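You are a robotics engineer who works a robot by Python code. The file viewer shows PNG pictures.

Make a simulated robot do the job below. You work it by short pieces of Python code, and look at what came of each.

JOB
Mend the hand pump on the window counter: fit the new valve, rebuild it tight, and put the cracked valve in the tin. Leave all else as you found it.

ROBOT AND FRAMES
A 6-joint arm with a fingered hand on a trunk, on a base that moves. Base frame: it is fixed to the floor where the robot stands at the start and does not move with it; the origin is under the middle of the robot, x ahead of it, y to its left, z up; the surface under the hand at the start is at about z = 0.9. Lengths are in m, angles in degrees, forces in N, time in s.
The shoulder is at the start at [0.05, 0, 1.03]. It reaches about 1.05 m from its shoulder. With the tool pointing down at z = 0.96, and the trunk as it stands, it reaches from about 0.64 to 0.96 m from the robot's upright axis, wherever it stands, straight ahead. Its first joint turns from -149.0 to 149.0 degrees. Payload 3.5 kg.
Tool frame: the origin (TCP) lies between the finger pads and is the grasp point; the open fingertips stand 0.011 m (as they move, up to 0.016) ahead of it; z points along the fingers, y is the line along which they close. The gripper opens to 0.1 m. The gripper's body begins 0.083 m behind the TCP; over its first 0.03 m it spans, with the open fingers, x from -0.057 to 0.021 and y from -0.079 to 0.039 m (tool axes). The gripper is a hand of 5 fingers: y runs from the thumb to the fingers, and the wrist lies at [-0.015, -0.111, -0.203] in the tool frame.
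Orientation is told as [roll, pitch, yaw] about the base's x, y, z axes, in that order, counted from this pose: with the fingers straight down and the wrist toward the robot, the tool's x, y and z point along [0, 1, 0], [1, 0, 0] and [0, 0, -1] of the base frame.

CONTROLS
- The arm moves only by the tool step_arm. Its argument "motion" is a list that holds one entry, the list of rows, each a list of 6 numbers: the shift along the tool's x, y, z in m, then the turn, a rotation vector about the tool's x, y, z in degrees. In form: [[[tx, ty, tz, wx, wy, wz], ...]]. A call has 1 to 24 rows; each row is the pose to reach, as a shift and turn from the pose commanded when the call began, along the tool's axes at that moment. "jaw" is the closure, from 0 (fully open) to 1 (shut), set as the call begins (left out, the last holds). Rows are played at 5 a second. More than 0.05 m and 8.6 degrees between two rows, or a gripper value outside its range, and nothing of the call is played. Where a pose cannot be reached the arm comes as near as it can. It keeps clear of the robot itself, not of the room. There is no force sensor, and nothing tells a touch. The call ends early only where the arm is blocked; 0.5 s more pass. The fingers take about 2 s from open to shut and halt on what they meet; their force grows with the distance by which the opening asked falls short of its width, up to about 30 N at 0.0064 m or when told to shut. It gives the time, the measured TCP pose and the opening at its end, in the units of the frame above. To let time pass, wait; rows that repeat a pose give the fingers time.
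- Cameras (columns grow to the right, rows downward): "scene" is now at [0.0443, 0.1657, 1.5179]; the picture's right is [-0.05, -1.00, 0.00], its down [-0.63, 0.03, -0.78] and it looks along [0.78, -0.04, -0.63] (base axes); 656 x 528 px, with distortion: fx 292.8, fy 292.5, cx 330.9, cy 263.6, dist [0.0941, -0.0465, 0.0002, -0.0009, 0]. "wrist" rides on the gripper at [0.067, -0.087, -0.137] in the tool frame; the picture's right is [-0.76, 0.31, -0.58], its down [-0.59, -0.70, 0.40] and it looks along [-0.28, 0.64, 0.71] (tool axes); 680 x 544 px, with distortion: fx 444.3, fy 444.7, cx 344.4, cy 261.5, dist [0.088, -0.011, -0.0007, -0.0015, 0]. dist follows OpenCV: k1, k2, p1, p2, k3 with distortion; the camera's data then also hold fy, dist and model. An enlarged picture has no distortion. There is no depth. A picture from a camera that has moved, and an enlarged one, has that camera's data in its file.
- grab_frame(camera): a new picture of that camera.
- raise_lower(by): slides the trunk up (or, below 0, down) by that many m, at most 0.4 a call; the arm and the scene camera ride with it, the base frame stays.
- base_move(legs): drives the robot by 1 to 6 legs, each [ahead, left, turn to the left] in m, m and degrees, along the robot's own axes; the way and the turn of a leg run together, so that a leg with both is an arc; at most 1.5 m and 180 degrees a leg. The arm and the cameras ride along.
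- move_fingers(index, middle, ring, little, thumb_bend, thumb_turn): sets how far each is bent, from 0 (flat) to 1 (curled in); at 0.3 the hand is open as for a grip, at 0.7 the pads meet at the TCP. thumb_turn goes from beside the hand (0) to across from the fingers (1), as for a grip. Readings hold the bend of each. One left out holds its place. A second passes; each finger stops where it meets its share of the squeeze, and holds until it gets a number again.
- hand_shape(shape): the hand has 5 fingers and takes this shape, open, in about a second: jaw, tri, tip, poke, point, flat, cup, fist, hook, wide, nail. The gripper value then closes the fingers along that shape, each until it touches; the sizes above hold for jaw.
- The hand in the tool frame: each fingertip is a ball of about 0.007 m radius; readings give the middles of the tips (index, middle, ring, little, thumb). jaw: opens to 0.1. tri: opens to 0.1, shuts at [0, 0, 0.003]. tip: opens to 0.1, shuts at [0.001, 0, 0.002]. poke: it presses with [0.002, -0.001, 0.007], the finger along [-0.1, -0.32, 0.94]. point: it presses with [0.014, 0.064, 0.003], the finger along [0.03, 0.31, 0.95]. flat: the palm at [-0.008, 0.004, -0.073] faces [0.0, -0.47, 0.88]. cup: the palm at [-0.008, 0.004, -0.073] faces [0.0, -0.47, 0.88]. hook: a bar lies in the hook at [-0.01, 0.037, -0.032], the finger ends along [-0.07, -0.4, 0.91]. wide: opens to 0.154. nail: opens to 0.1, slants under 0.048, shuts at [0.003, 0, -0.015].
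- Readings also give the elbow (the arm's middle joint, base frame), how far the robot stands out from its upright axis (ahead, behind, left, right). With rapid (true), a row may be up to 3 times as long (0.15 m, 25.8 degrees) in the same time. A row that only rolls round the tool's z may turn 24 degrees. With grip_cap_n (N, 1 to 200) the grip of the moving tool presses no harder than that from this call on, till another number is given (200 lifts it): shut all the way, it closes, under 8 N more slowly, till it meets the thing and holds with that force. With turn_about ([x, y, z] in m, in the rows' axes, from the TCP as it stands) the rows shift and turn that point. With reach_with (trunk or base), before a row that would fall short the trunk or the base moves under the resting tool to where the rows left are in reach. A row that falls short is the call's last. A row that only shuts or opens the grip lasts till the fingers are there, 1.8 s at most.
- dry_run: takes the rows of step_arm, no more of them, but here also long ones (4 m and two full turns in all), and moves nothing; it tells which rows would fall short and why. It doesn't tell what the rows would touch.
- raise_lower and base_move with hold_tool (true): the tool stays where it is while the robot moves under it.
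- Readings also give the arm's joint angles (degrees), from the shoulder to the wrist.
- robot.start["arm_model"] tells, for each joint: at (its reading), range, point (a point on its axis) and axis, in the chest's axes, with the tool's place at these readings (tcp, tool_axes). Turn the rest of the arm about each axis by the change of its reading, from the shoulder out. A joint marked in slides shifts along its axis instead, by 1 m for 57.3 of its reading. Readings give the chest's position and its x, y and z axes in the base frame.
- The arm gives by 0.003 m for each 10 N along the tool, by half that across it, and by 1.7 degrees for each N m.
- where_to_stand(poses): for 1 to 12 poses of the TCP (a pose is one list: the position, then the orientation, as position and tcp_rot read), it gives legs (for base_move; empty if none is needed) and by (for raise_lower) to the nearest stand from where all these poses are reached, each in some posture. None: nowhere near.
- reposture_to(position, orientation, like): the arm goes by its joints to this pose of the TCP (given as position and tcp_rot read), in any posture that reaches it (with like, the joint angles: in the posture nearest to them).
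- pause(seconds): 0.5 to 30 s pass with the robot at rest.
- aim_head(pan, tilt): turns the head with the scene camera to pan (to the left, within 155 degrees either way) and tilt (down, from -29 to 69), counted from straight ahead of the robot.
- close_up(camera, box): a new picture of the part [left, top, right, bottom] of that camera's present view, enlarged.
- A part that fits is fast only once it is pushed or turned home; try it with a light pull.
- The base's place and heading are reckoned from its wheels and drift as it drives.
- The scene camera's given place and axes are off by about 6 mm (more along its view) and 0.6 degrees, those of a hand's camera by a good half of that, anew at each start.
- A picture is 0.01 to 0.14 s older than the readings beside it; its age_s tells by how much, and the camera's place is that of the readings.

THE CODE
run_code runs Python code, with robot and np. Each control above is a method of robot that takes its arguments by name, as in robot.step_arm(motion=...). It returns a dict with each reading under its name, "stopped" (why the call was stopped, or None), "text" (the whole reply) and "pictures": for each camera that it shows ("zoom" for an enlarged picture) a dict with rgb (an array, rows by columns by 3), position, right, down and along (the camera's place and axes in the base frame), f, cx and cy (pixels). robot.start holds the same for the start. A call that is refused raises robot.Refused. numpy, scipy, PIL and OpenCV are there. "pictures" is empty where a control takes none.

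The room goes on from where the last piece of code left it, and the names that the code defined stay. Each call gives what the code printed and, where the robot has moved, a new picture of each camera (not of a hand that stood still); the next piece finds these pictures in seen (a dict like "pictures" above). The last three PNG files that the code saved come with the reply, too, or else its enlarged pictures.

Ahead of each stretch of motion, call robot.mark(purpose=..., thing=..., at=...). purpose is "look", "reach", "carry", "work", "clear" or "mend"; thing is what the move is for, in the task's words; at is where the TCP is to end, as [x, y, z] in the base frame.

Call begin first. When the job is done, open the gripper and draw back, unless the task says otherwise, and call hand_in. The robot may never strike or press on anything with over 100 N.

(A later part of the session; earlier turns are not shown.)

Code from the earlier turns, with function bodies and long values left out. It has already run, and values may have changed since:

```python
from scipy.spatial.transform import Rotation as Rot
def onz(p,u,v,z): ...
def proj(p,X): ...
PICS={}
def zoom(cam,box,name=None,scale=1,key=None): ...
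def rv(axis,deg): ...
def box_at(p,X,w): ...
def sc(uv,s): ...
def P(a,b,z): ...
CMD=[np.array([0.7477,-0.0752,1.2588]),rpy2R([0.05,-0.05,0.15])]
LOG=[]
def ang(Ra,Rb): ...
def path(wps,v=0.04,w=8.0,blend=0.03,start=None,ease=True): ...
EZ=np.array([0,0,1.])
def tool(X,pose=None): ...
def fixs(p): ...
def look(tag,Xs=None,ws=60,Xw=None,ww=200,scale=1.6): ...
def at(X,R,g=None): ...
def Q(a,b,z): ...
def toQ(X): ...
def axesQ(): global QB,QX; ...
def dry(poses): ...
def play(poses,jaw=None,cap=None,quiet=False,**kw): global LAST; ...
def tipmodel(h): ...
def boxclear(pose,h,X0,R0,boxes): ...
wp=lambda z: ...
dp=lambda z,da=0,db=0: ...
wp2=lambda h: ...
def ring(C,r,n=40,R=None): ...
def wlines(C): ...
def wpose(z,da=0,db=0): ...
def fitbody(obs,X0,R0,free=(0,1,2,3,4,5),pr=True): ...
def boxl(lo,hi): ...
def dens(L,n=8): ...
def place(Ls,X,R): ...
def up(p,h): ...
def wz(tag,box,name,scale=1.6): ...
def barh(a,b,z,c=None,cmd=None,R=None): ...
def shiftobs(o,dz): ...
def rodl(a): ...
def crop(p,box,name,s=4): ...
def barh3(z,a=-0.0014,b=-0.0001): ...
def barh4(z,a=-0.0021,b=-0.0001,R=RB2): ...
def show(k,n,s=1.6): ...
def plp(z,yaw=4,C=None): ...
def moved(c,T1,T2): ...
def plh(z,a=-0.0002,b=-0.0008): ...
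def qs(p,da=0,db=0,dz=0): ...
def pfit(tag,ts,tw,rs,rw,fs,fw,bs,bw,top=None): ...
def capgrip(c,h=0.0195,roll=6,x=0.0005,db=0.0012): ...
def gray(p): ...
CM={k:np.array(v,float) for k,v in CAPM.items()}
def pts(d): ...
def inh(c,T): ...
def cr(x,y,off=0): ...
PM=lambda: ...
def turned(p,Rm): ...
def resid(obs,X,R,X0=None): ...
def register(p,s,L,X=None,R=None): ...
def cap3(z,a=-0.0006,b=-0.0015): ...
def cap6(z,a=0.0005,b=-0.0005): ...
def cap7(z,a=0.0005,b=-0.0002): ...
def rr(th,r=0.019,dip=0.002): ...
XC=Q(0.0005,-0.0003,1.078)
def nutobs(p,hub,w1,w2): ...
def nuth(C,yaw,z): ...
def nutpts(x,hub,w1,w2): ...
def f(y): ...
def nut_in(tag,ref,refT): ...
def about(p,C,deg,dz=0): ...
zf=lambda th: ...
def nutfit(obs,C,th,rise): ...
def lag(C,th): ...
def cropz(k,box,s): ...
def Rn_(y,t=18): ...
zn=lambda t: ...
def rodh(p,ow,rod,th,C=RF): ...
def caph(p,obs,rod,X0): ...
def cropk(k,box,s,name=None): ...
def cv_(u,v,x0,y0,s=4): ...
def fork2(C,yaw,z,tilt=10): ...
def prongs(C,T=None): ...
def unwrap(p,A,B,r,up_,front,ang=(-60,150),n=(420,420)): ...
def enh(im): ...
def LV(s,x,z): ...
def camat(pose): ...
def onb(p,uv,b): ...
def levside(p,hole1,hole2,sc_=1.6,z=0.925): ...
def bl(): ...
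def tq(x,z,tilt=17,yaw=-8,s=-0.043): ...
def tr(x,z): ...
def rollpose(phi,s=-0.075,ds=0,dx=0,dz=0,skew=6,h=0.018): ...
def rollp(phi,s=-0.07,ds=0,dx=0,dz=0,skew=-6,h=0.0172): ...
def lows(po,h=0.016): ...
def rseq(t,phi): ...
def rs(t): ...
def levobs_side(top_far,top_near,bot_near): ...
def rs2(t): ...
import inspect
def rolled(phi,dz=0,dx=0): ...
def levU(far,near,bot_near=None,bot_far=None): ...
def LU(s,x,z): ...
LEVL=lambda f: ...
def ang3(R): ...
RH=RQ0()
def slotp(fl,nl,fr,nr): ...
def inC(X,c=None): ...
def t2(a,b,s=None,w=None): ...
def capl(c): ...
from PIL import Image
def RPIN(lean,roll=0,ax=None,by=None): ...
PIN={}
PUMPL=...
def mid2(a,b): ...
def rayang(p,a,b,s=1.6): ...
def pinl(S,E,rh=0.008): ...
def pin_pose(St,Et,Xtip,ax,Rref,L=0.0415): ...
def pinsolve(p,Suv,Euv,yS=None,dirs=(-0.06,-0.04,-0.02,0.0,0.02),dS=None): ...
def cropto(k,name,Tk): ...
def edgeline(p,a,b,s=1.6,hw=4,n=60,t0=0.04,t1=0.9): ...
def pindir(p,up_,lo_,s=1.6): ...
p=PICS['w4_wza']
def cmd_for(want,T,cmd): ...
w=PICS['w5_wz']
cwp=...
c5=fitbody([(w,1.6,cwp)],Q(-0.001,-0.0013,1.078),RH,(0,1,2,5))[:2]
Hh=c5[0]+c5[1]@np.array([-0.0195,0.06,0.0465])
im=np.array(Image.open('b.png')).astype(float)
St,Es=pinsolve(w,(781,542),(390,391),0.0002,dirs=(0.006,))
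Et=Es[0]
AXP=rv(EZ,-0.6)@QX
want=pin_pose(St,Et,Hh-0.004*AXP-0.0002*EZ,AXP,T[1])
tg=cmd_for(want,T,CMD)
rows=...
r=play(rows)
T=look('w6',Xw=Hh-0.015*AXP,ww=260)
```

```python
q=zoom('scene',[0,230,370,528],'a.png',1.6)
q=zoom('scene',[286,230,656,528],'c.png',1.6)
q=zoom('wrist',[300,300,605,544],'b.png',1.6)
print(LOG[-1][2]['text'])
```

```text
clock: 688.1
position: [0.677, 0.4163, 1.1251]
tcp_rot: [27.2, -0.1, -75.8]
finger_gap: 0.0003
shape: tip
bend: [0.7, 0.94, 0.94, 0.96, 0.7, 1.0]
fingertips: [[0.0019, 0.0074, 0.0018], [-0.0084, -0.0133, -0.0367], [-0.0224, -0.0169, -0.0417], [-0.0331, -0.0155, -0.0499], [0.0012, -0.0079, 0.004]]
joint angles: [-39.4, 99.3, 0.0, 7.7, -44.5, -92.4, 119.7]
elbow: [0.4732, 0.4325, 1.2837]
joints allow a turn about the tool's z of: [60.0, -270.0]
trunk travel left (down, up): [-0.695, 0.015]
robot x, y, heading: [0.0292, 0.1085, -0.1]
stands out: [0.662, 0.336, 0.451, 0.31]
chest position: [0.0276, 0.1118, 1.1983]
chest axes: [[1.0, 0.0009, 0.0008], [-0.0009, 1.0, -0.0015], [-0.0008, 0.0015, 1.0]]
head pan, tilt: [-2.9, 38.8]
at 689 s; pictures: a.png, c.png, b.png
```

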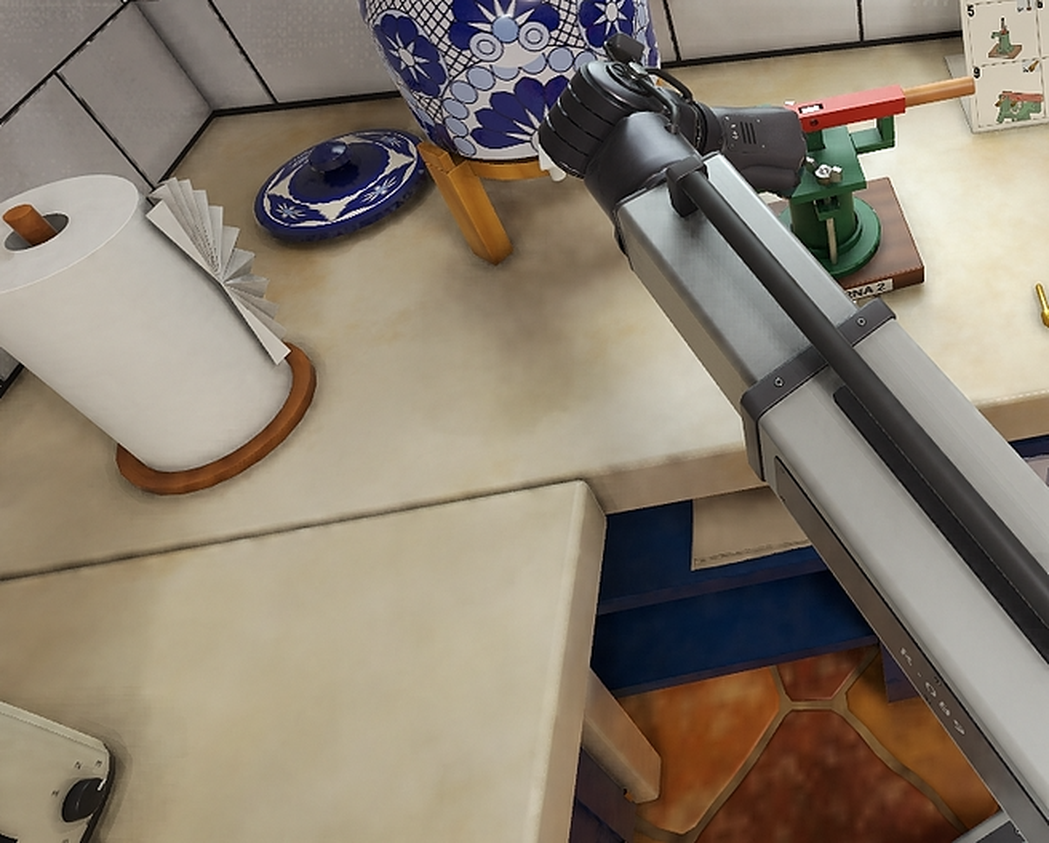

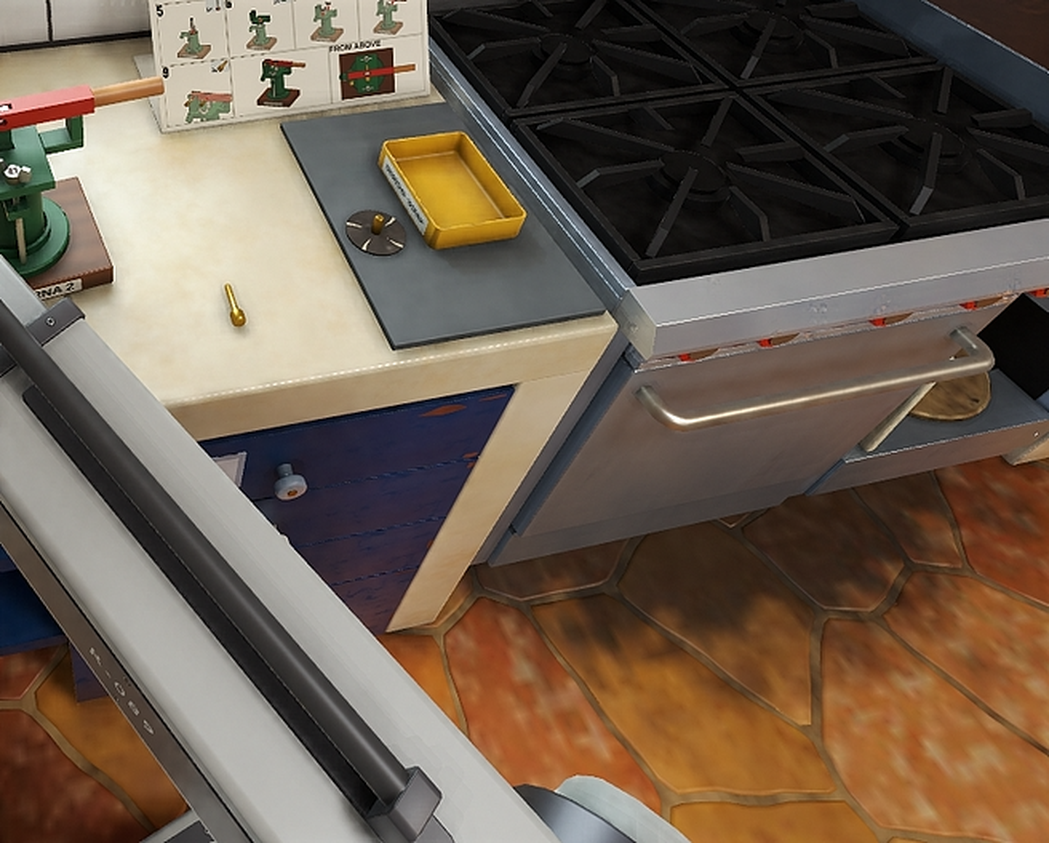

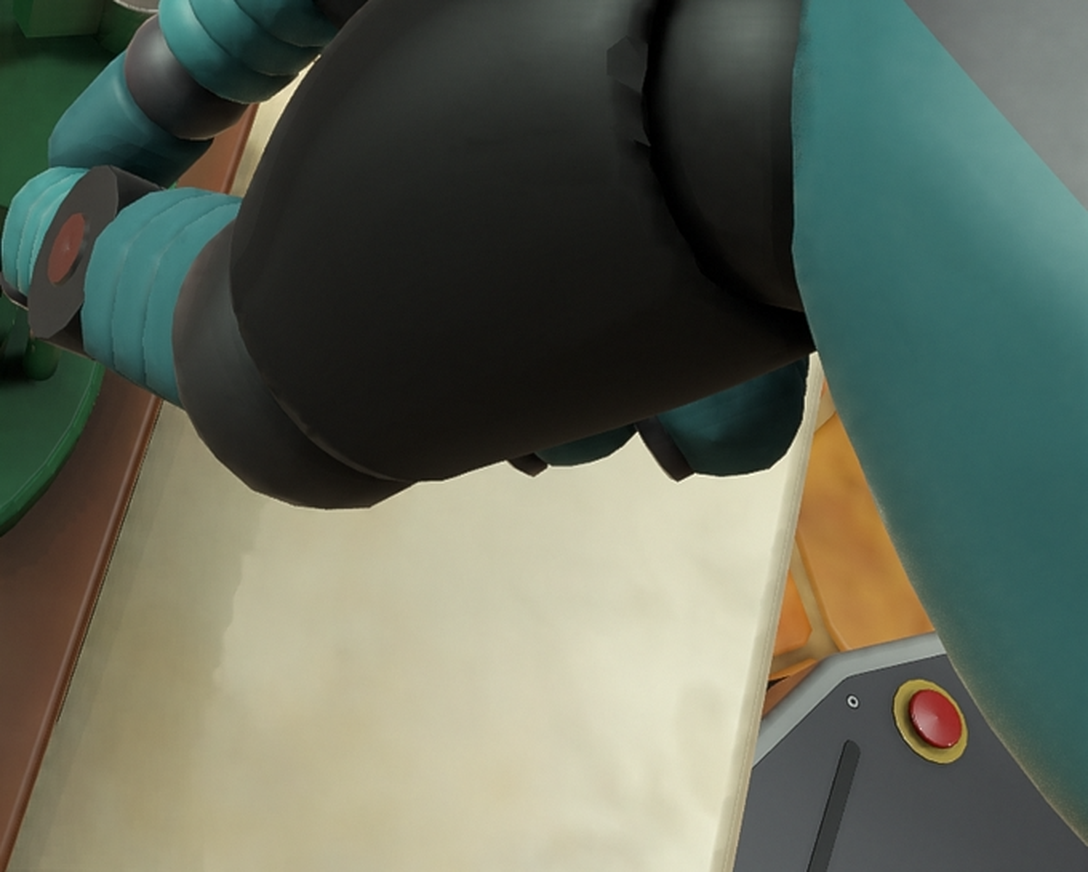

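```python
a,b=PIN['B'];axB=(b-a)*[1,1,0];axB/=np.linalg.norm(axB)
RB=RPIN(17,0,axB)
hv=at(a+0.005*axB+0.15*EZ,RB)
robot.mark(purpose='mend',thing='pivot pin',at=hv[0].tolist())
rows=path([(CMD[0]-0.05*QX+0.01*EZ,CMD[1]),(P(-0.125,-0.12,1.12),RB),hv],v=0.035,blend=0.04)
print([boxclear(p_,0.02,XC,RH,PUMPL)[0] for p_ in rows])
r=play(rows,jaw=0.72)
T=look('w7')
q=zoom('scene',[130,280,440,528],'a.png',1.6)
```

```text
[0.024, 0.0378, 0.0493, 0.0547, 0.0623, 0.0748, 0.0905, 0.1068, 0.125, 0.1321, 0.1287, 0.1272]
t 691.6 pump [-0.1235 -0.247   1.0618] rpy [16.8, 0.0, -84.9] err mm(pump axes) [ 0.8 -0.3  1.4] rot err [-0.   0.2 -0.1] gap 0.0282 stopped None
est-cmd mm [-0.8  0.5  1.2] deg [ 0.03  0.21 -0.09] scene cam [0.0728 0.277  1.6873]
at 692 s; pictures: scene, wrist, a.png
```

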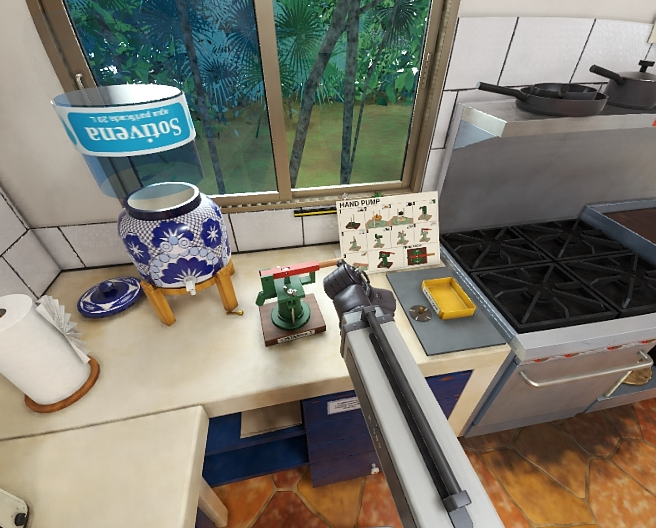

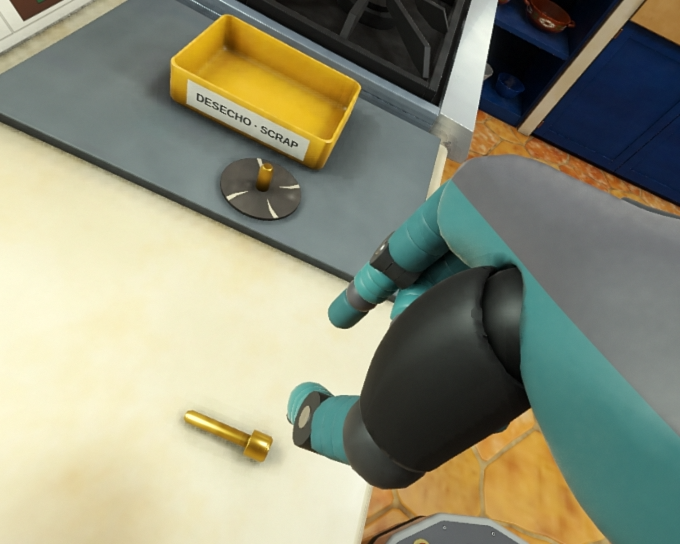

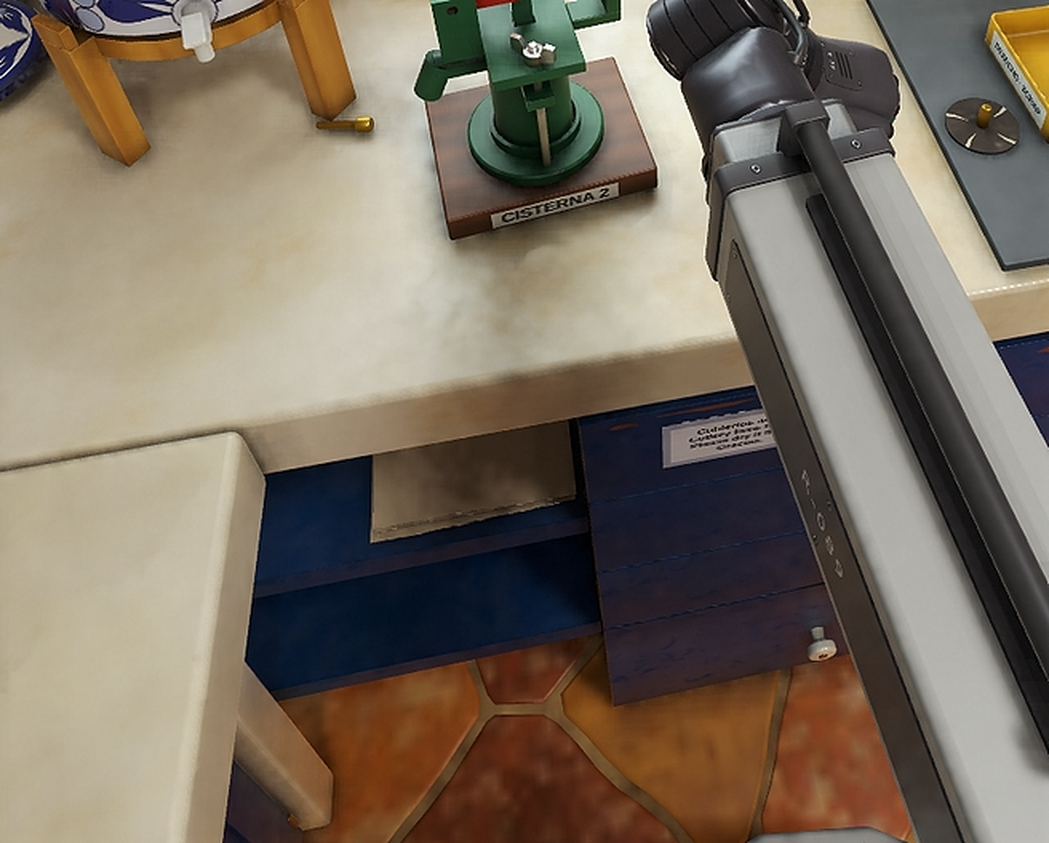

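```python
s=PICS['w7_s']
q=zoom('scene',[205,285,265,333],'a.png',1.6);PICS['fall_z']=dict(fixs(q),raw=q)
q=zoom('scene',[110,170,335,351],'b.png',1.6);PICS['fall_z2']=dict(fixs(q),raw=q)
q=zoom('scene',box_at(s,Q(0,0.02,1.125),62),'c.png',1.6);PICS['w7_sz']=dict(fixs(q),raw=q)
```

```text
at 692 s; pictures: a.png, b.png, c.png
```

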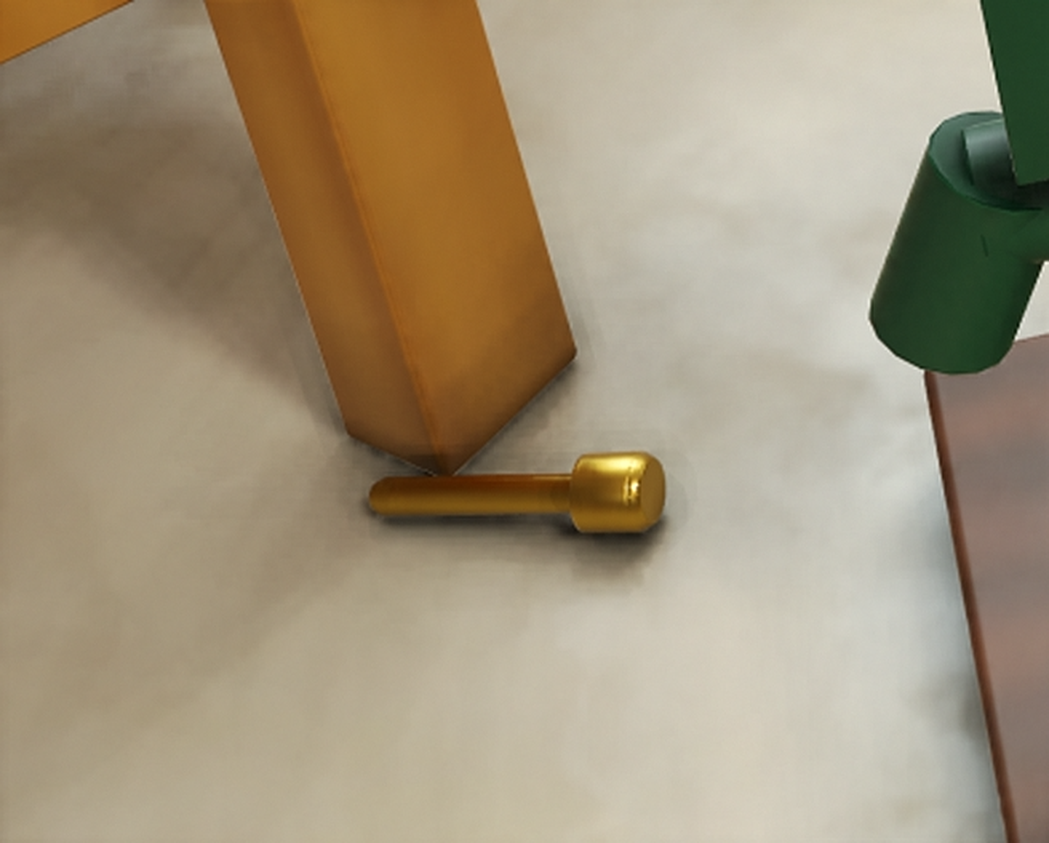

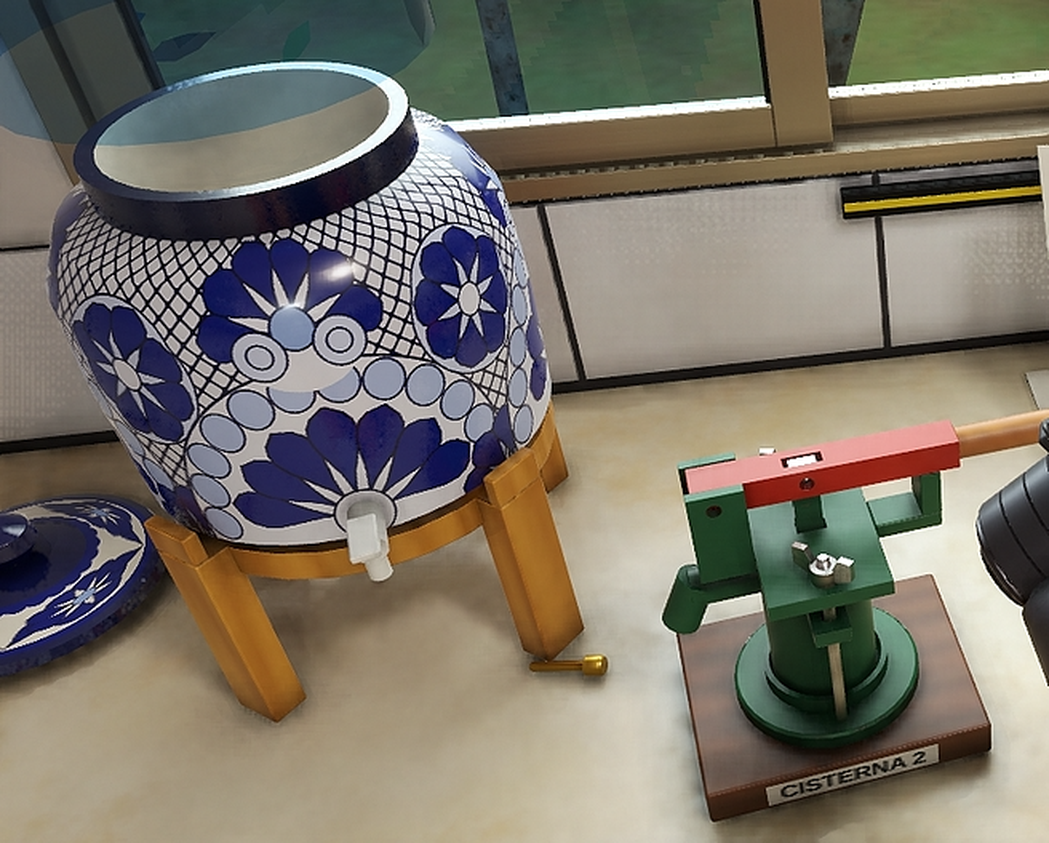

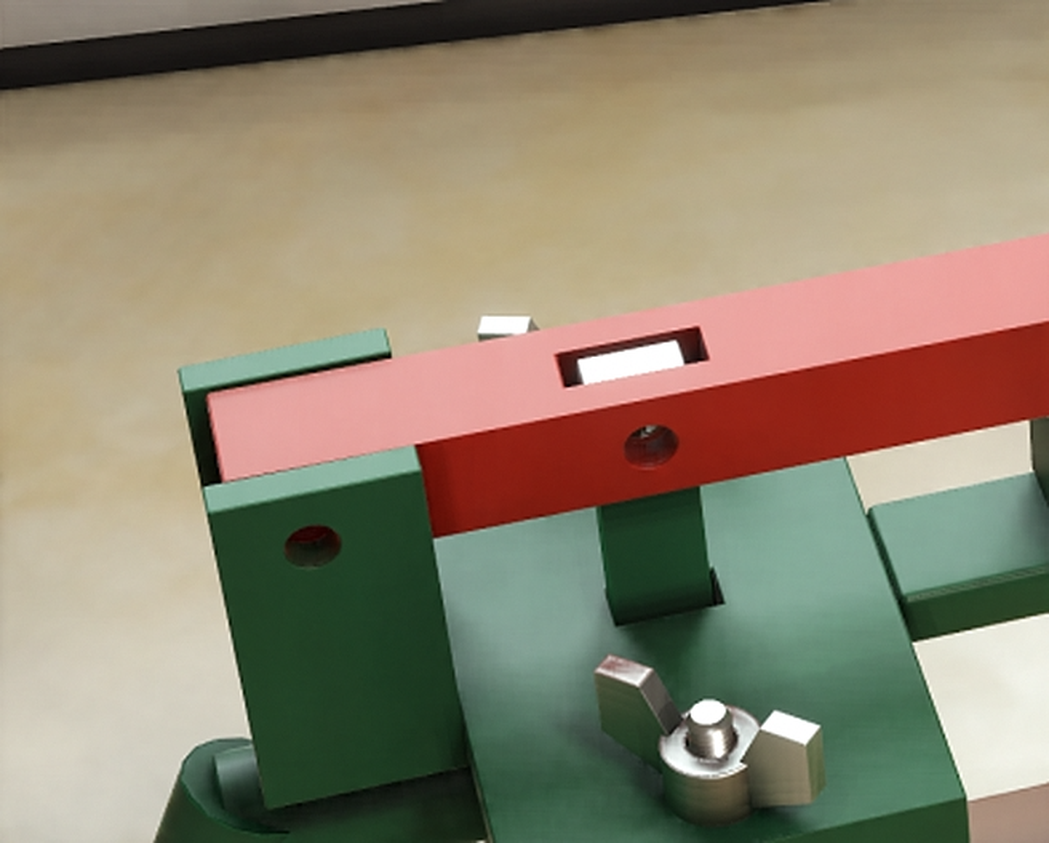

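```python
z=PICS['fall_z'];z2=PICS['fall_z2'];ZC=0.9005
f=lambda p,uv,h:toQ(onz(p,*sc(uv,1.6),h)).round(4)
LEG=[f(z,uv,ZC) for uv in [(348,433),(445,478),(577,353)]];print('leg',LEG)
Sq,Eq=f(z,(583,493),ZC+0.008),f(z,(385,496),ZC+0.004);print('pin',Sq,Eq,np.linalg.norm(Eq-Sq),np.degrees(np.arctan2(*(Eq-Sq)[[1,0]])))
print('block',f(z,(924,372),0.929),f(z,(1007,840),0.929))
print('leg bottom z2',[f(z2,uv,ZC) for uv in [(524,650),(546,661),(583,630)]])
for h in (1.02,1.03,1.04,1.05,1.06,1.07): print(h,'leg top',[f(z2,uv,h) for uv in [(487,493),(503,504),(541,474)]])
for h in (1.0,1.02,1.04): print(h,'spout',f(z2,(663,619),h),f(z2,(683,632),h))
print('other leg',[f(z2,uv,ZC) for uv in [(247,706),(278,721),(306,697)]],f(z2,(567,478),ZC))
```

```text
leg [array([0.1264, 0.2135, 0.9005]), array([0.1076, 0.1954, 0.9005]), array([0.1344, 0.1673, 0.9005])]
pin [0.0869 0.1684 0.9085] [0.1025 0.2066 0.9045] 0.041456000771902736 67.78602677449592
block [0.0781 0.099  0.929 ] [-0.0429  0.0999  0.929 ]
leg bottom z2 [array([0.1267, 0.2133, 0.9005]), array([0.1098, 0.1979, 0.9005]), array([0.1339, 0.1685, 0.9005])]
1.02 leg top [array([0.1751, 0.2114, 1.02  ]), array([0.1587, 0.2007, 1.02  ]), array([0.185 , 0.1722, 1.02  ])]
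1.03 leg top [array([0.1624, 0.2095, 1.03  ]), array([0.1462, 0.1989, 1.03  ]), array([0.1721, 0.1708, 1.03  ])]
1.04 leg top [array([0.1497, 0.2075, 1.04  ]), array([0.1337, 0.1971, 1.04  ]), array([0.1593, 0.1695, 1.04  ])]
1.05 leg top [array([0.1371, 0.2056, 1.05  ]), array([0.1213, 0.1953, 1.05  ]), array([0.1464, 0.1681, 1.05  ])]
1.06 leg top [array([0.1244, 0.2036, 1.06  ]), array([0.1088, 0.1935, 1.06  ]), array([0.1336, 0.1667, 1.06  ])]
1.07 leg top [array([0.1117, 0.2017, 1.07  ]), array([0.0964, 0.1917, 1.07  ]), array([0.1207, 0.1654, 1.07  ])]
1.0 spout [0.025  0.1044 1.    ] [0.0084 0.093  1.    ]
1.02 spout [0.0047 0.1037 1.02  ] [-0.0114  0.0926  1.02  ]
1.04 spout [-0.0156  0.103   1.04  ] [-0.0312  0.0923  1.04  ]
other leg [array([0.1339, 0.4101, 0.9005]), array([0.1115, 0.3872, 0.9005]), array([0.1294, 0.3693, 0.9005])] [0.3256 0.167  0.9005]
at 692 s; pictures: none, as the robot has not moved
```

```python
w=PICS['w4_w']
print('spout',[toQ(onz(w,100,445,h)).round(3) for h in (1.01,1.02,1.03)],[f(z,(941,333),h) for h in (1.01,1.02,1.03)])
for nm,uv in [('tap base',(366,512)),('handle top',(360,516)),('handle low',(368,558)),('nozzle',(379,573))]:
    print(nm,[f(z2,uv,h).round(3).tolist() for h in (1.04,1.06,1.08,1.10,1.12)])
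print('ring low front',[f(z2,(330,578),h).round(3).tolist() for h in (1.0,1.02,1.04)],'jar foot',[f(z2,(300,546),h).round(3).tolist() for h in (1.04,1.06,1.08)])
# wrist pictures that show the tap
tapX=Q(0.04,0.275,1.09);c=[]
for k,p in PICS.items():
    if k.endswith('_w') and 'along' in p:
        d=tapX-p['position']
        if d@p['along']>0.05:
            uv=proj(p,tapX)[0]
            if 20<uv[0]<660 and 20<uv[1]<520: c.append((k,uv.round(),round(np.linalg.norm(d),2)))
print(c)
q=zoom('scene',[165,255,225,303],'a.png',1.6);PICS['tap_z']=dict(fixs(q),raw=q)
```

```text
spout [array([0.001, 0.093, 1.01 ]), array([-0.002,  0.095,  1.02 ]), array([-0.005,  0.097,  1.03 ])] [array([0.0065, 0.0929, 1.01  ]), array([-0.0036,  0.0927,  1.02  ]), array([-0.0136,  0.0925,  1.03  ])]
tap base [[0.156, 0.289, 1.04], [0.13, 0.283, 1.06], [0.104, 0.277, 1.08], [0.079, 0.27, 1.1], [0.053, 0.264, 1.12]]
handle top [[0.152, 0.293, 1.04], [0.127, 0.287, 1.06], [0.101, 0.28, 1.08], [0.076, 0.274, 1.1], [0.05, 0.267, 1.12]]
handle low [[0.105, 0.286, 1.04], [0.081, 0.28, 1.06], [0.057, 0.274, 1.08], [0.033, 0.268, 1.1], [0.009, 0.261, 1.12]]
nozzle [[0.088, 0.279, 1.04], [0.064, 0.273, 1.06], [0.04, 0.267, 1.08], [0.017, 0.261, 1.1], [-0.006, 0.255, 1.12]]
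ring low front [[0.14, 0.324, 1.0], [0.116, 0.317, 1.02], [0.093, 0.31, 1.04]] jar foot [[0.133, 0.331, 1.04], [0.108, 0.324, 1.06], [0.083, 0.316, 1.08]]
[('p1_w', array([384., 203.]), np.float64(0.42)), ('g1_w', array([414., 170.]), np.float64(0.36)), ('g1c_w', array([415., 169.]), np.float64(0.37)), ('g1d_w', array([417., 171.]), np.float64(0.37)), ('g1e_w', array([418., 175.]), np.float64(0.37)), ('g1f_w', array([417., 177.]), np.float64(0.37)), ('g1g_w', array([416., 179.]), np.float64(0.37)), ('g1h_w', array([417., 178.]), np.float64(0.37)), ('g1i_w', array([419., 183.]), np.float64(0.37)), ('g1j_w', array([442., 227.]), np.float64(0.4)), ('g2_w', array([426., 127.]), np.float64(0.41)), ('g2b_w', array([428., 136.]), np.float64(0.42)), ('n1o_w', array([458.,  79.]), np.float64(0.41)), ('n1p_w', array([458.,  79.]), np.float64(0.41)), ('n1q_w', array([435.,  53.]), np.float64(0.41)), ('c9_w', array([276., 339.]), np.float64(0.26)), ('pl5_w', array([242.,  48.]), np.float64(0.16)), ('pl6_w', array([250.,  33.]), np.float64(0.15)), ('pl7_w', array([248.,  34.]), np.float64(0.15)), ('w5_w', array([438., 161.]), np.float64(0.26)), ('w6_w', array([255., 340.]), np.float64(0.25)), ('ba0_w', array([321.,  40.]), np.float64(0.23)), ('ba2_w', array([325.,  27.]), np.float64(0.22)), ('pp0_w', array([220., 124.]), np.float64(0.18)), ('pp1_w', array([272.,  54.]), np.float64(0.16)), ('pp1b_w', array([272.,  54.]), np.float64(0.16)), ('pp2_w', array([272.,  54.]), np.float64(0.16)), ('pp3_w', array([277.,  42.]), np.float64(0.16)), ('pp4_w', array([229., 115.]), np.float64(0.18)), ('t27_w', array([108., 315.]), np.float64(0.22))]
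at 692 s; pictures: a.png
```

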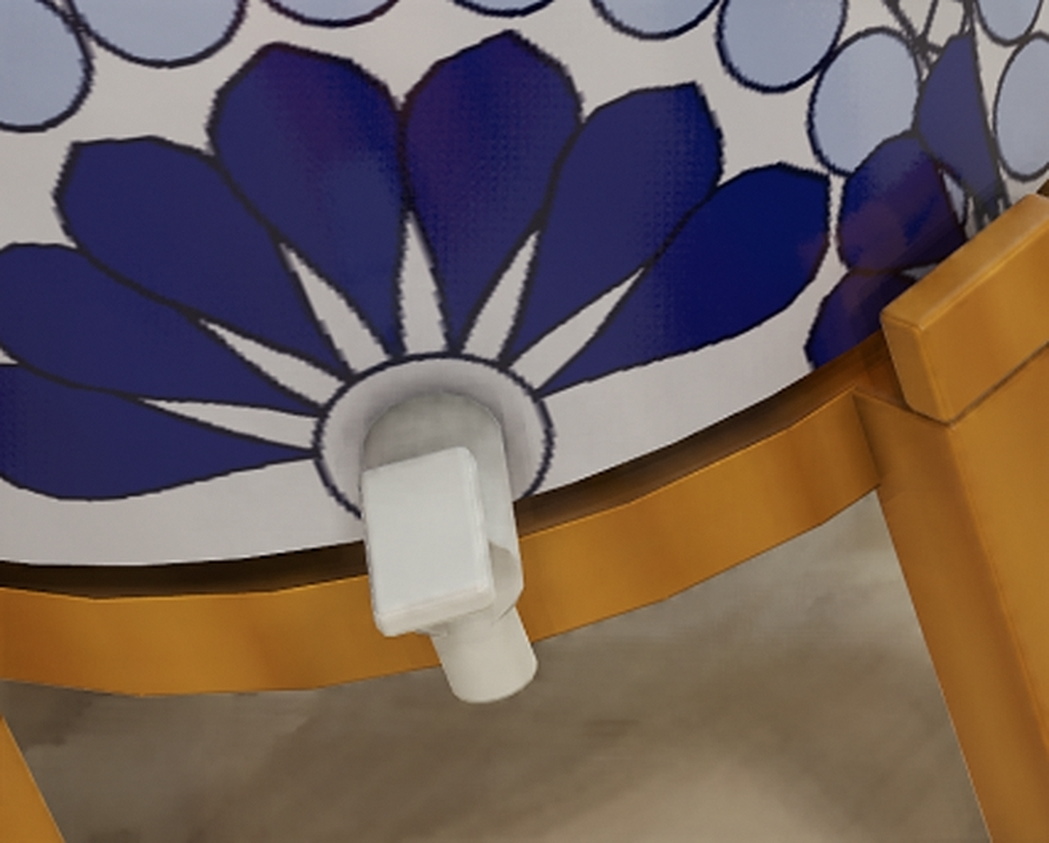

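```python
show('pp0_w','a.png');show('t27_w','b.png');show('g1j_w','c.png')
```

```text
at 692 s; pictures: a.png, b.png, c.png
```

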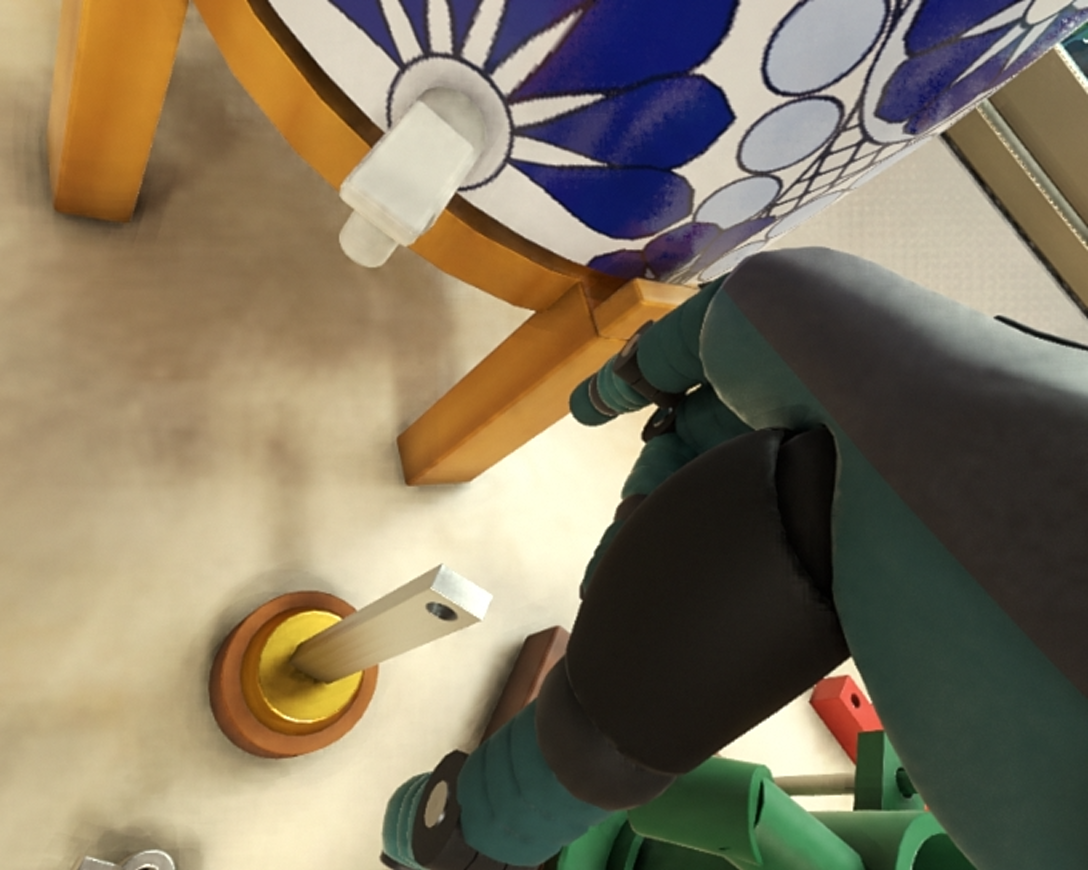

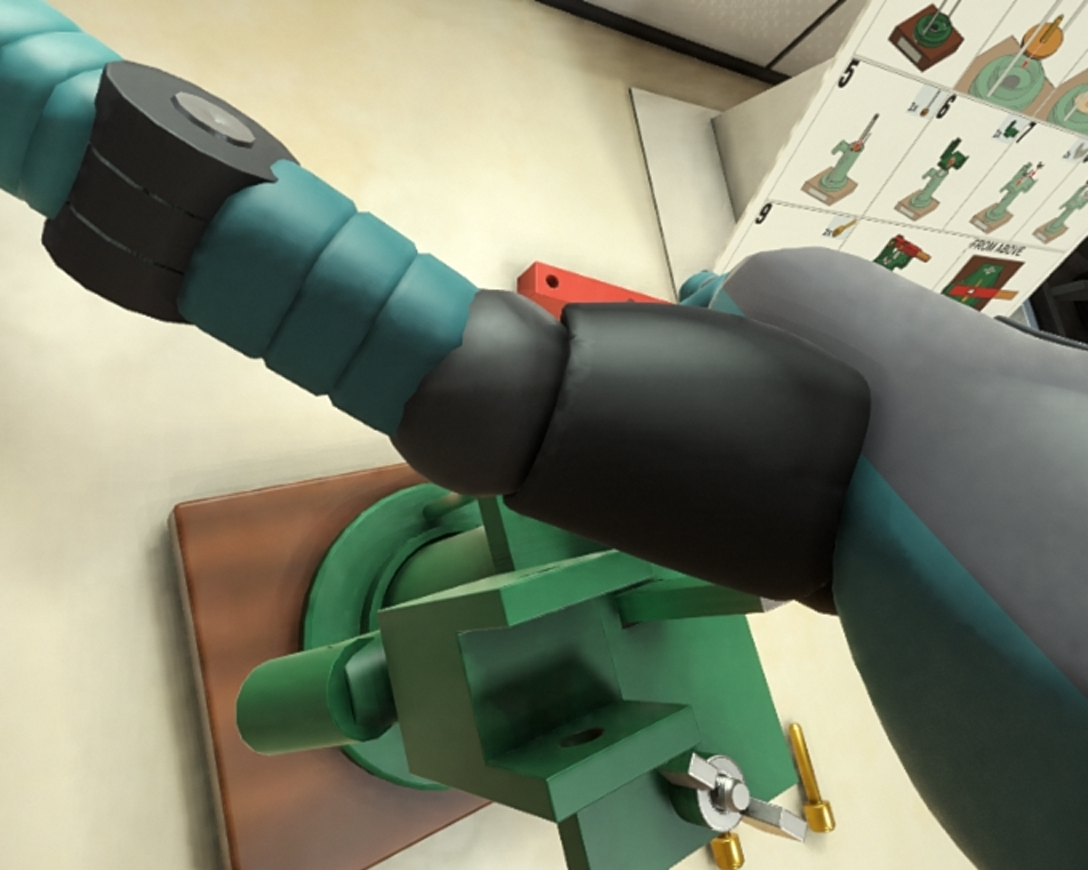

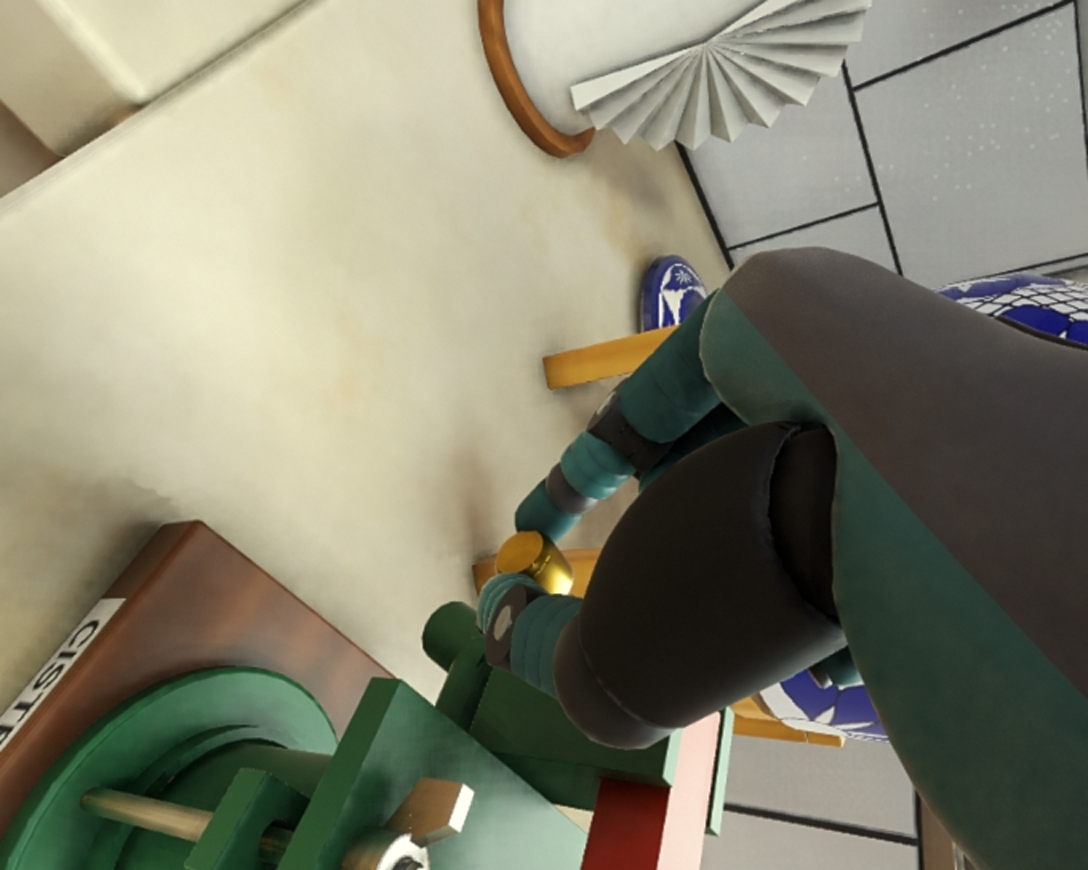

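```python
tz=PICS['tap_z'];pw=PICS['pp0_w']
for n,a_,b_ in [('handle near-left',(375,607),(344,183)),('handle near-right',(487,585),(421,231)),('handle far-right',(467,449),(474,147)),('nozzle',(492,678),(366,243)),('leg top corner',(918,328),(638,300)),('ring/leg',(857,392),(582,281))]:
    print(n,t2(a_,b_,tz,pw))
print('leg foot',[f(pw,uv,ZC) for uv in [(398,440),(407,485),(470,482)]])
def segd(X,a,b):
    a=np.array(a);b=np.array(b);t=np.clip((X-a)@(b-a)/((b-a)@(b-a)),0,1);return np.linalg.norm(X-a-t[:,None]*(b-a),axis=1)
def obst(pose,h):
    N,X,Rr=tipmodel(h);W=np.array([toQ(tool(x,pose)) for x in X]);out={}
    c=np.array([0.1305,0.1904]);e1=np.array([0.691,-0.723]);e2=np.array([0.723,0.691])
    L=np.c_[(W[:,:2]-c)@e1,(W[:,:2]-c)@e2,W[:,2]-0.985]
    D={'leg':np.linalg.norm(np.maximum(0,np.abs(L)-[0.0195,0.0132,0.088]),axis=1),
       'jar':np.hypot(np.maximum(0,np.hypot(W[:,0]-0.228,W[:,1]-0.288)-0.143),np.maximum(0,1.03-W[:,2])),
       'tap':np.minimum(segd(W,(0.05,0.27,1.06),(0.05,0.27,1.11))-0.011,np.minimum(segd(W,(0.035,0.27,1.103),(0.06,0.27,1.11))-0.013,segd(W,(0.05,0.27,1.088),(0.1,0.275,1.088))-0.013)),
       'spout':np.minimum(segd(W,(-0.001,0.093,1.018),(-0.001,0.08,1.055))-0.013,segd(W,(0,0.08,1.05),(0,0.03,1.05))-0.012),
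       'fork':np.linalg.norm(np.maximum(0,np.abs(W-[0,0.058,1.101])-[0.021,0.018,0.036]),axis=1),
       'block':np.linalg.norm(np.maximum(0,np.abs(W-[0.005,0.005,0.915])-[0.092,0.096,0.015]),axis=1),
       'barrel':np.hypot(W[:,0],W[:,1])-0.048}
    for k,d in D.items():
        i=(d-Rr).argmin();out[k]=(round(float((d-Rr)[i]),3),str(N[i]))
    return out
def qdir(deg): return np.cos(np.radians(deg))*QX+np.sin(np.radians(deg))*QB
Cq=Sq+0.007*(Eq-Sq)/0.0415;CW=Q(Cq[0],Cq[1],0.9085)
for ud in (68,75,82):
    for lean in (4,8,12,16):
        po=at(CW,RPIN(lean,0,qdir(ud)));o=obst(po,0.018);print(ud,lean,{k:v for k,v in o.items() if v[0]<0.035})
print(dry([at(CW,RPIN(10,0,qdir(72)))]))
```

```text
handle near-left (array([-0.0001,  0.2683,  1.131 ]), 0.0007)
handle near-right (array([0.0242, 0.2574, 1.1114]), 0.0002)
handle far-right (array([0.0637, 0.2624, 1.1079]), 0.0003)
nozzle (array([0.0548, 0.2695, 1.066 ]), 0.0005)
leg top corner (array([0.1071, 0.195 , 1.0798]), 0.001)
ring/leg (array([0.1186, 0.2102, 1.06  ]), 0.0002)
leg foot [array([0.1228, 0.2108, 0.9005]), array([0.1048, 0.1935, 0.9005]), array([0.1306, 0.1658, 0.9005])]
68 4 {'leg': (-0.0, 'palm+'), 'jar': (0.027, 'palm+'), 'tap': (-0.01, 'cam'), 'block': (0.027, 'lit')}
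68 8 {'leg': (0.005, 'palm+'), 'jar': (0.031, 'palm+'), 'tap': (-0.003, 'cam'), 'spout': (0.027, 'palm-'), 'block': (0.022, 'lit')}
68 12 {'leg': (0.009, 'idx'), 'tap': (0.006, 'cam'), 'spout': (0.018, 'palm-'), 'block': (0.018, 'lit')}
68 16 {'leg': (0.011, 'idx'), 'tap': (0.016, 'cam'), 'spout': (0.01, 'palm-'), 'fork': (0.032, 'wrist'), 'block': (0.014, 'lit')}
75 4 {'leg': (-0.003, 'palm+'), 'jar': (0.026, 'palm+'), 'tap': (0.002, 'cam'), 'spout': (0.031, 'palm-'), 'block': (0.027, 'lit')}
75 8 {'leg': (0.002, 'idx'), 'jar': (0.03, 'palm+'), 'tap': (0.01, 'cam'), 'spout': (0.022, 'palm-'), 'block': (0.022, 'lit')}
75 12 {'leg': (0.006, 'idx'), 'jar': (0.034, 'palm+'), 'tap': (0.018, 'cam'), 'spout': (0.012, 'palm-'), 'fork': (0.028, 'wrist'), 'block': (0.018, 'lit')}
75 16 {'leg': (0.008, 'idx'), 'tap': (0.027, 'cam'), 'spout': (0.003, 'palm-'), 'fork': (0.016, 'wrist'), 'block': (0.013, 'lit')}
82 4 {'leg': (-0.005, 'idx'), 'jar': (0.026, 'palm+'), 'tap': (0.015, 'cam'), 'spout': (0.025, 'palm-'), 'block': (0.027, 'lit')}
82 8 {'leg': (-0.001, 'idx'), 'jar': (0.029, 'palm+'), 'tap': (0.022, 'cam'), 'spout': (0.017, 'palm-'), 'fork': (0.026, 'wrist'), 'block': (0.023, 'lit')}
82 12 {'leg': (0.003, 'idx'), 'jar': (0.032, 'palm+'), 'tap': (0.029, 'cam'), 'spout': (0.007, 'wrist'), 'fork': (0.013, 'wrist'), 'block': (0.018, 'lit')}
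82 16 {'leg': (0.005, 'idx'), 'spout': (-0.004, 'wrist'), 'fork': (-0.0, 'wrist'), 'block': (0.014, 'lit'), 'barrel': (0.031, 'wrist')}
every row is in reach
at 692 s; pictures: scene, wrist
```

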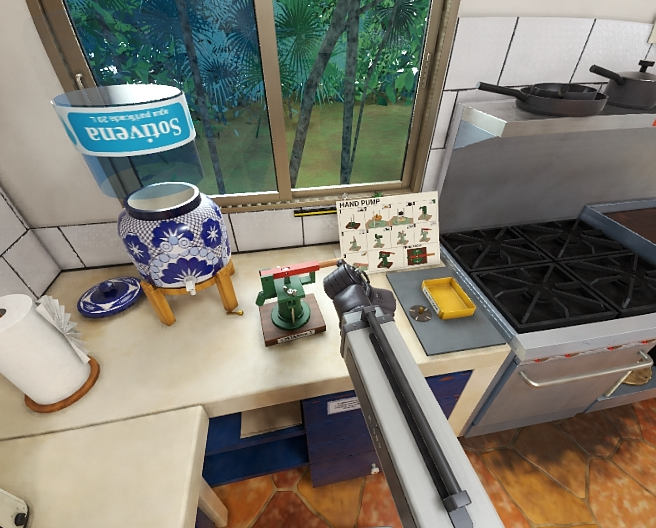

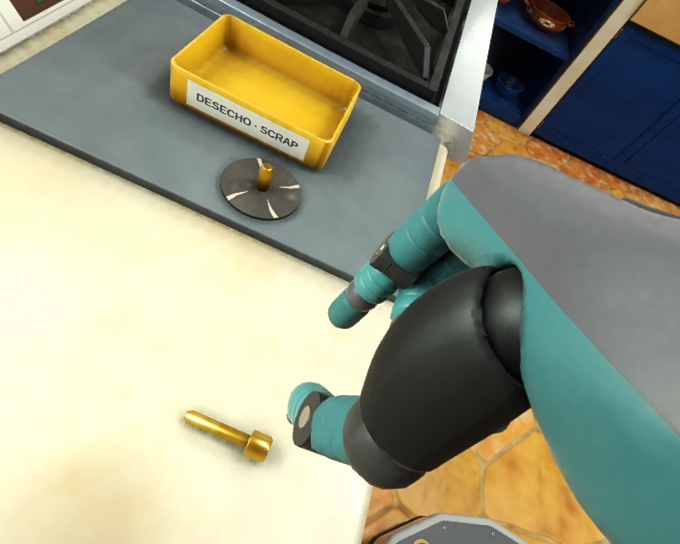

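```python
src=inspect.getsource(obst).replace("np.minimum(segd(W,(0.05,0.27,1.06),(0.05,0.27,1.11))-0.011,np.minimum(segd(W,(0.035,0.27,1.103),(0.06,0.27,1.11))-0.013,segd(W,(0.05,0.27,1.088),(0.1,0.275,1.088))-0.013))","np.minimum(segd(W,(0.055,0.27,1.066),(0.055,0.27,1.11))-0.011,np.minimum(np.linalg.norm(np.maximum(0,np.abs(W-[0.044,0.27,1.108])-[0.021,0.014,0.008]),axis=1),segd(W,(0.05,0.27,1.09),(0.1,0.275,1.09))-0.013))").replace("[0.1305,0.1904]","[0.129,0.189]").replace("0.985]","0.99]").replace("0.088]","0.09]")
exec(src)
uA=qdir(70);RA=RPIN(14,-3,uA);nA=np.cross(uA,EZ)
print('thumb lower than index by',(RA@np.array([0,0.036,0]))[2])
gA=at(CW,RA)
for h_,b_ in ((0,0),(0.02,0),(0.022,0.02),(0.025,0.045)):
    po=(gA[0]+h_*EZ-b_*QX,RA);print(h_,b_,{k:v for k,v in obst(po,0.018).items() if v[0]<0.035})
stand=(gA[0]+0.026*EZ-0.045*QX,RA)
wp=[(Q(-0.155,-0.08,1.06),RPIN(14,0,qdir(5))),(Q(-0.14,0.12,1.03),RPIN(12,0,qdir(30))),(Q(-0.07,0.2,0.97),RPIN(13,0,qdir(60))),stand]
rows=path(wp,v=0.035,w=7,blend=[0.06,0.05,0.04]);print(len(rows),dry(rows[:24]))
for p_ in rows: print(toQ(p_[0]).round(3),boxclear(p_,0.018,XC,RH,PUMPL),min((v[0],k) for k,v in obst(p_,0.018).items()))
```

```text
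thumb lower than index by -0.0018840944247459773
0 0 {'leg': (0.006, 'idx'), 'tap': (0.012, 'cam'), 'spout': (0.013, 'palm-'), 'fork': (0.028, 'wrist'), 'block': (0.015, 'lit')}
0.02 0 {'leg': (0.006, 'idx'), 'jar': (0.025, 'palm+'), 'tap': (0.0, 'cam'), 'spout': (0.019, 'palm-'), 'fork': (0.028, 'wrist'), 'block': (0.031, 'lit')}
0.022 0.02 {'leg': (0.021, 'idx'), 'tap': (0.008, 'cam'), 'spout': (0.011, 'palm-'), 'fork': (0.032, 'wrist'), 'block': (0.032, 'lit')}
0.025 0.045 {'tap': (0.028, 'cam'), 'spout': (0.001, 'palm-')}
19 every row is in reach
[-0.175 -0.198  1.06 ] (0.126, 'cam') (0.104, 'barrel')
[-0.169 -0.165  1.06 ] (0.1181, 'cam') (0.083, 'barrel')
[-0.164 -0.132  1.06 ] (0.1074, 'th') (0.068, 'barrel')
[-0.159 -0.099  1.059] (0.0894, 'th') (0.061, 'barrel')
[-0.155 -0.065  1.057] (0.0778, 'th') (0.065, 'barrel')
[-0.151 -0.032  1.053] (0.0727, 'idx') (0.079, 'barrel')
[-0.149  0.001  1.048] (0.0607, 'idx') (0.088, 'barrel')
[-0.146  0.034  1.043] (0.056, 'idx') (0.083, 'barrel')
[-0.144  0.067  1.038] (0.0545, 'idx') (0.084, 'barrel')
[-0.139  0.1    1.031] (0.0621, 'idx') (0.09, 'barrel')
[-0.128  0.129  1.02 ] (0.0694, 'idx') (0.086, 'block')
[-0.113  0.15   1.007] (0.0761, 'palm') (0.077, 'block')
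[-0.098  0.168  0.994] (0.0793, 'palm') (0.073, 'spout')
[-0.08   0.185  0.98 ] (0.076, 'palm') (0.07, 'spout')
[-0.052  0.194  0.966] (0.0655, 'palm-') (0.05, 'spout')
[-0.02   0.189  0.956] (0.0498, 'palm-') (0.019, 'spout')
[0.011 0.182 0.947] (0.0436, 'palm-') (-0.003, 'spout')
[0.033 0.177 0.941] (0.0391, 'palm-') (-0.0, 'spout')
[0.044 0.174 0.937] (0.0367, 'palm-') (0.001, 'spout')
at 692 s; pictures: scene, wrist
```

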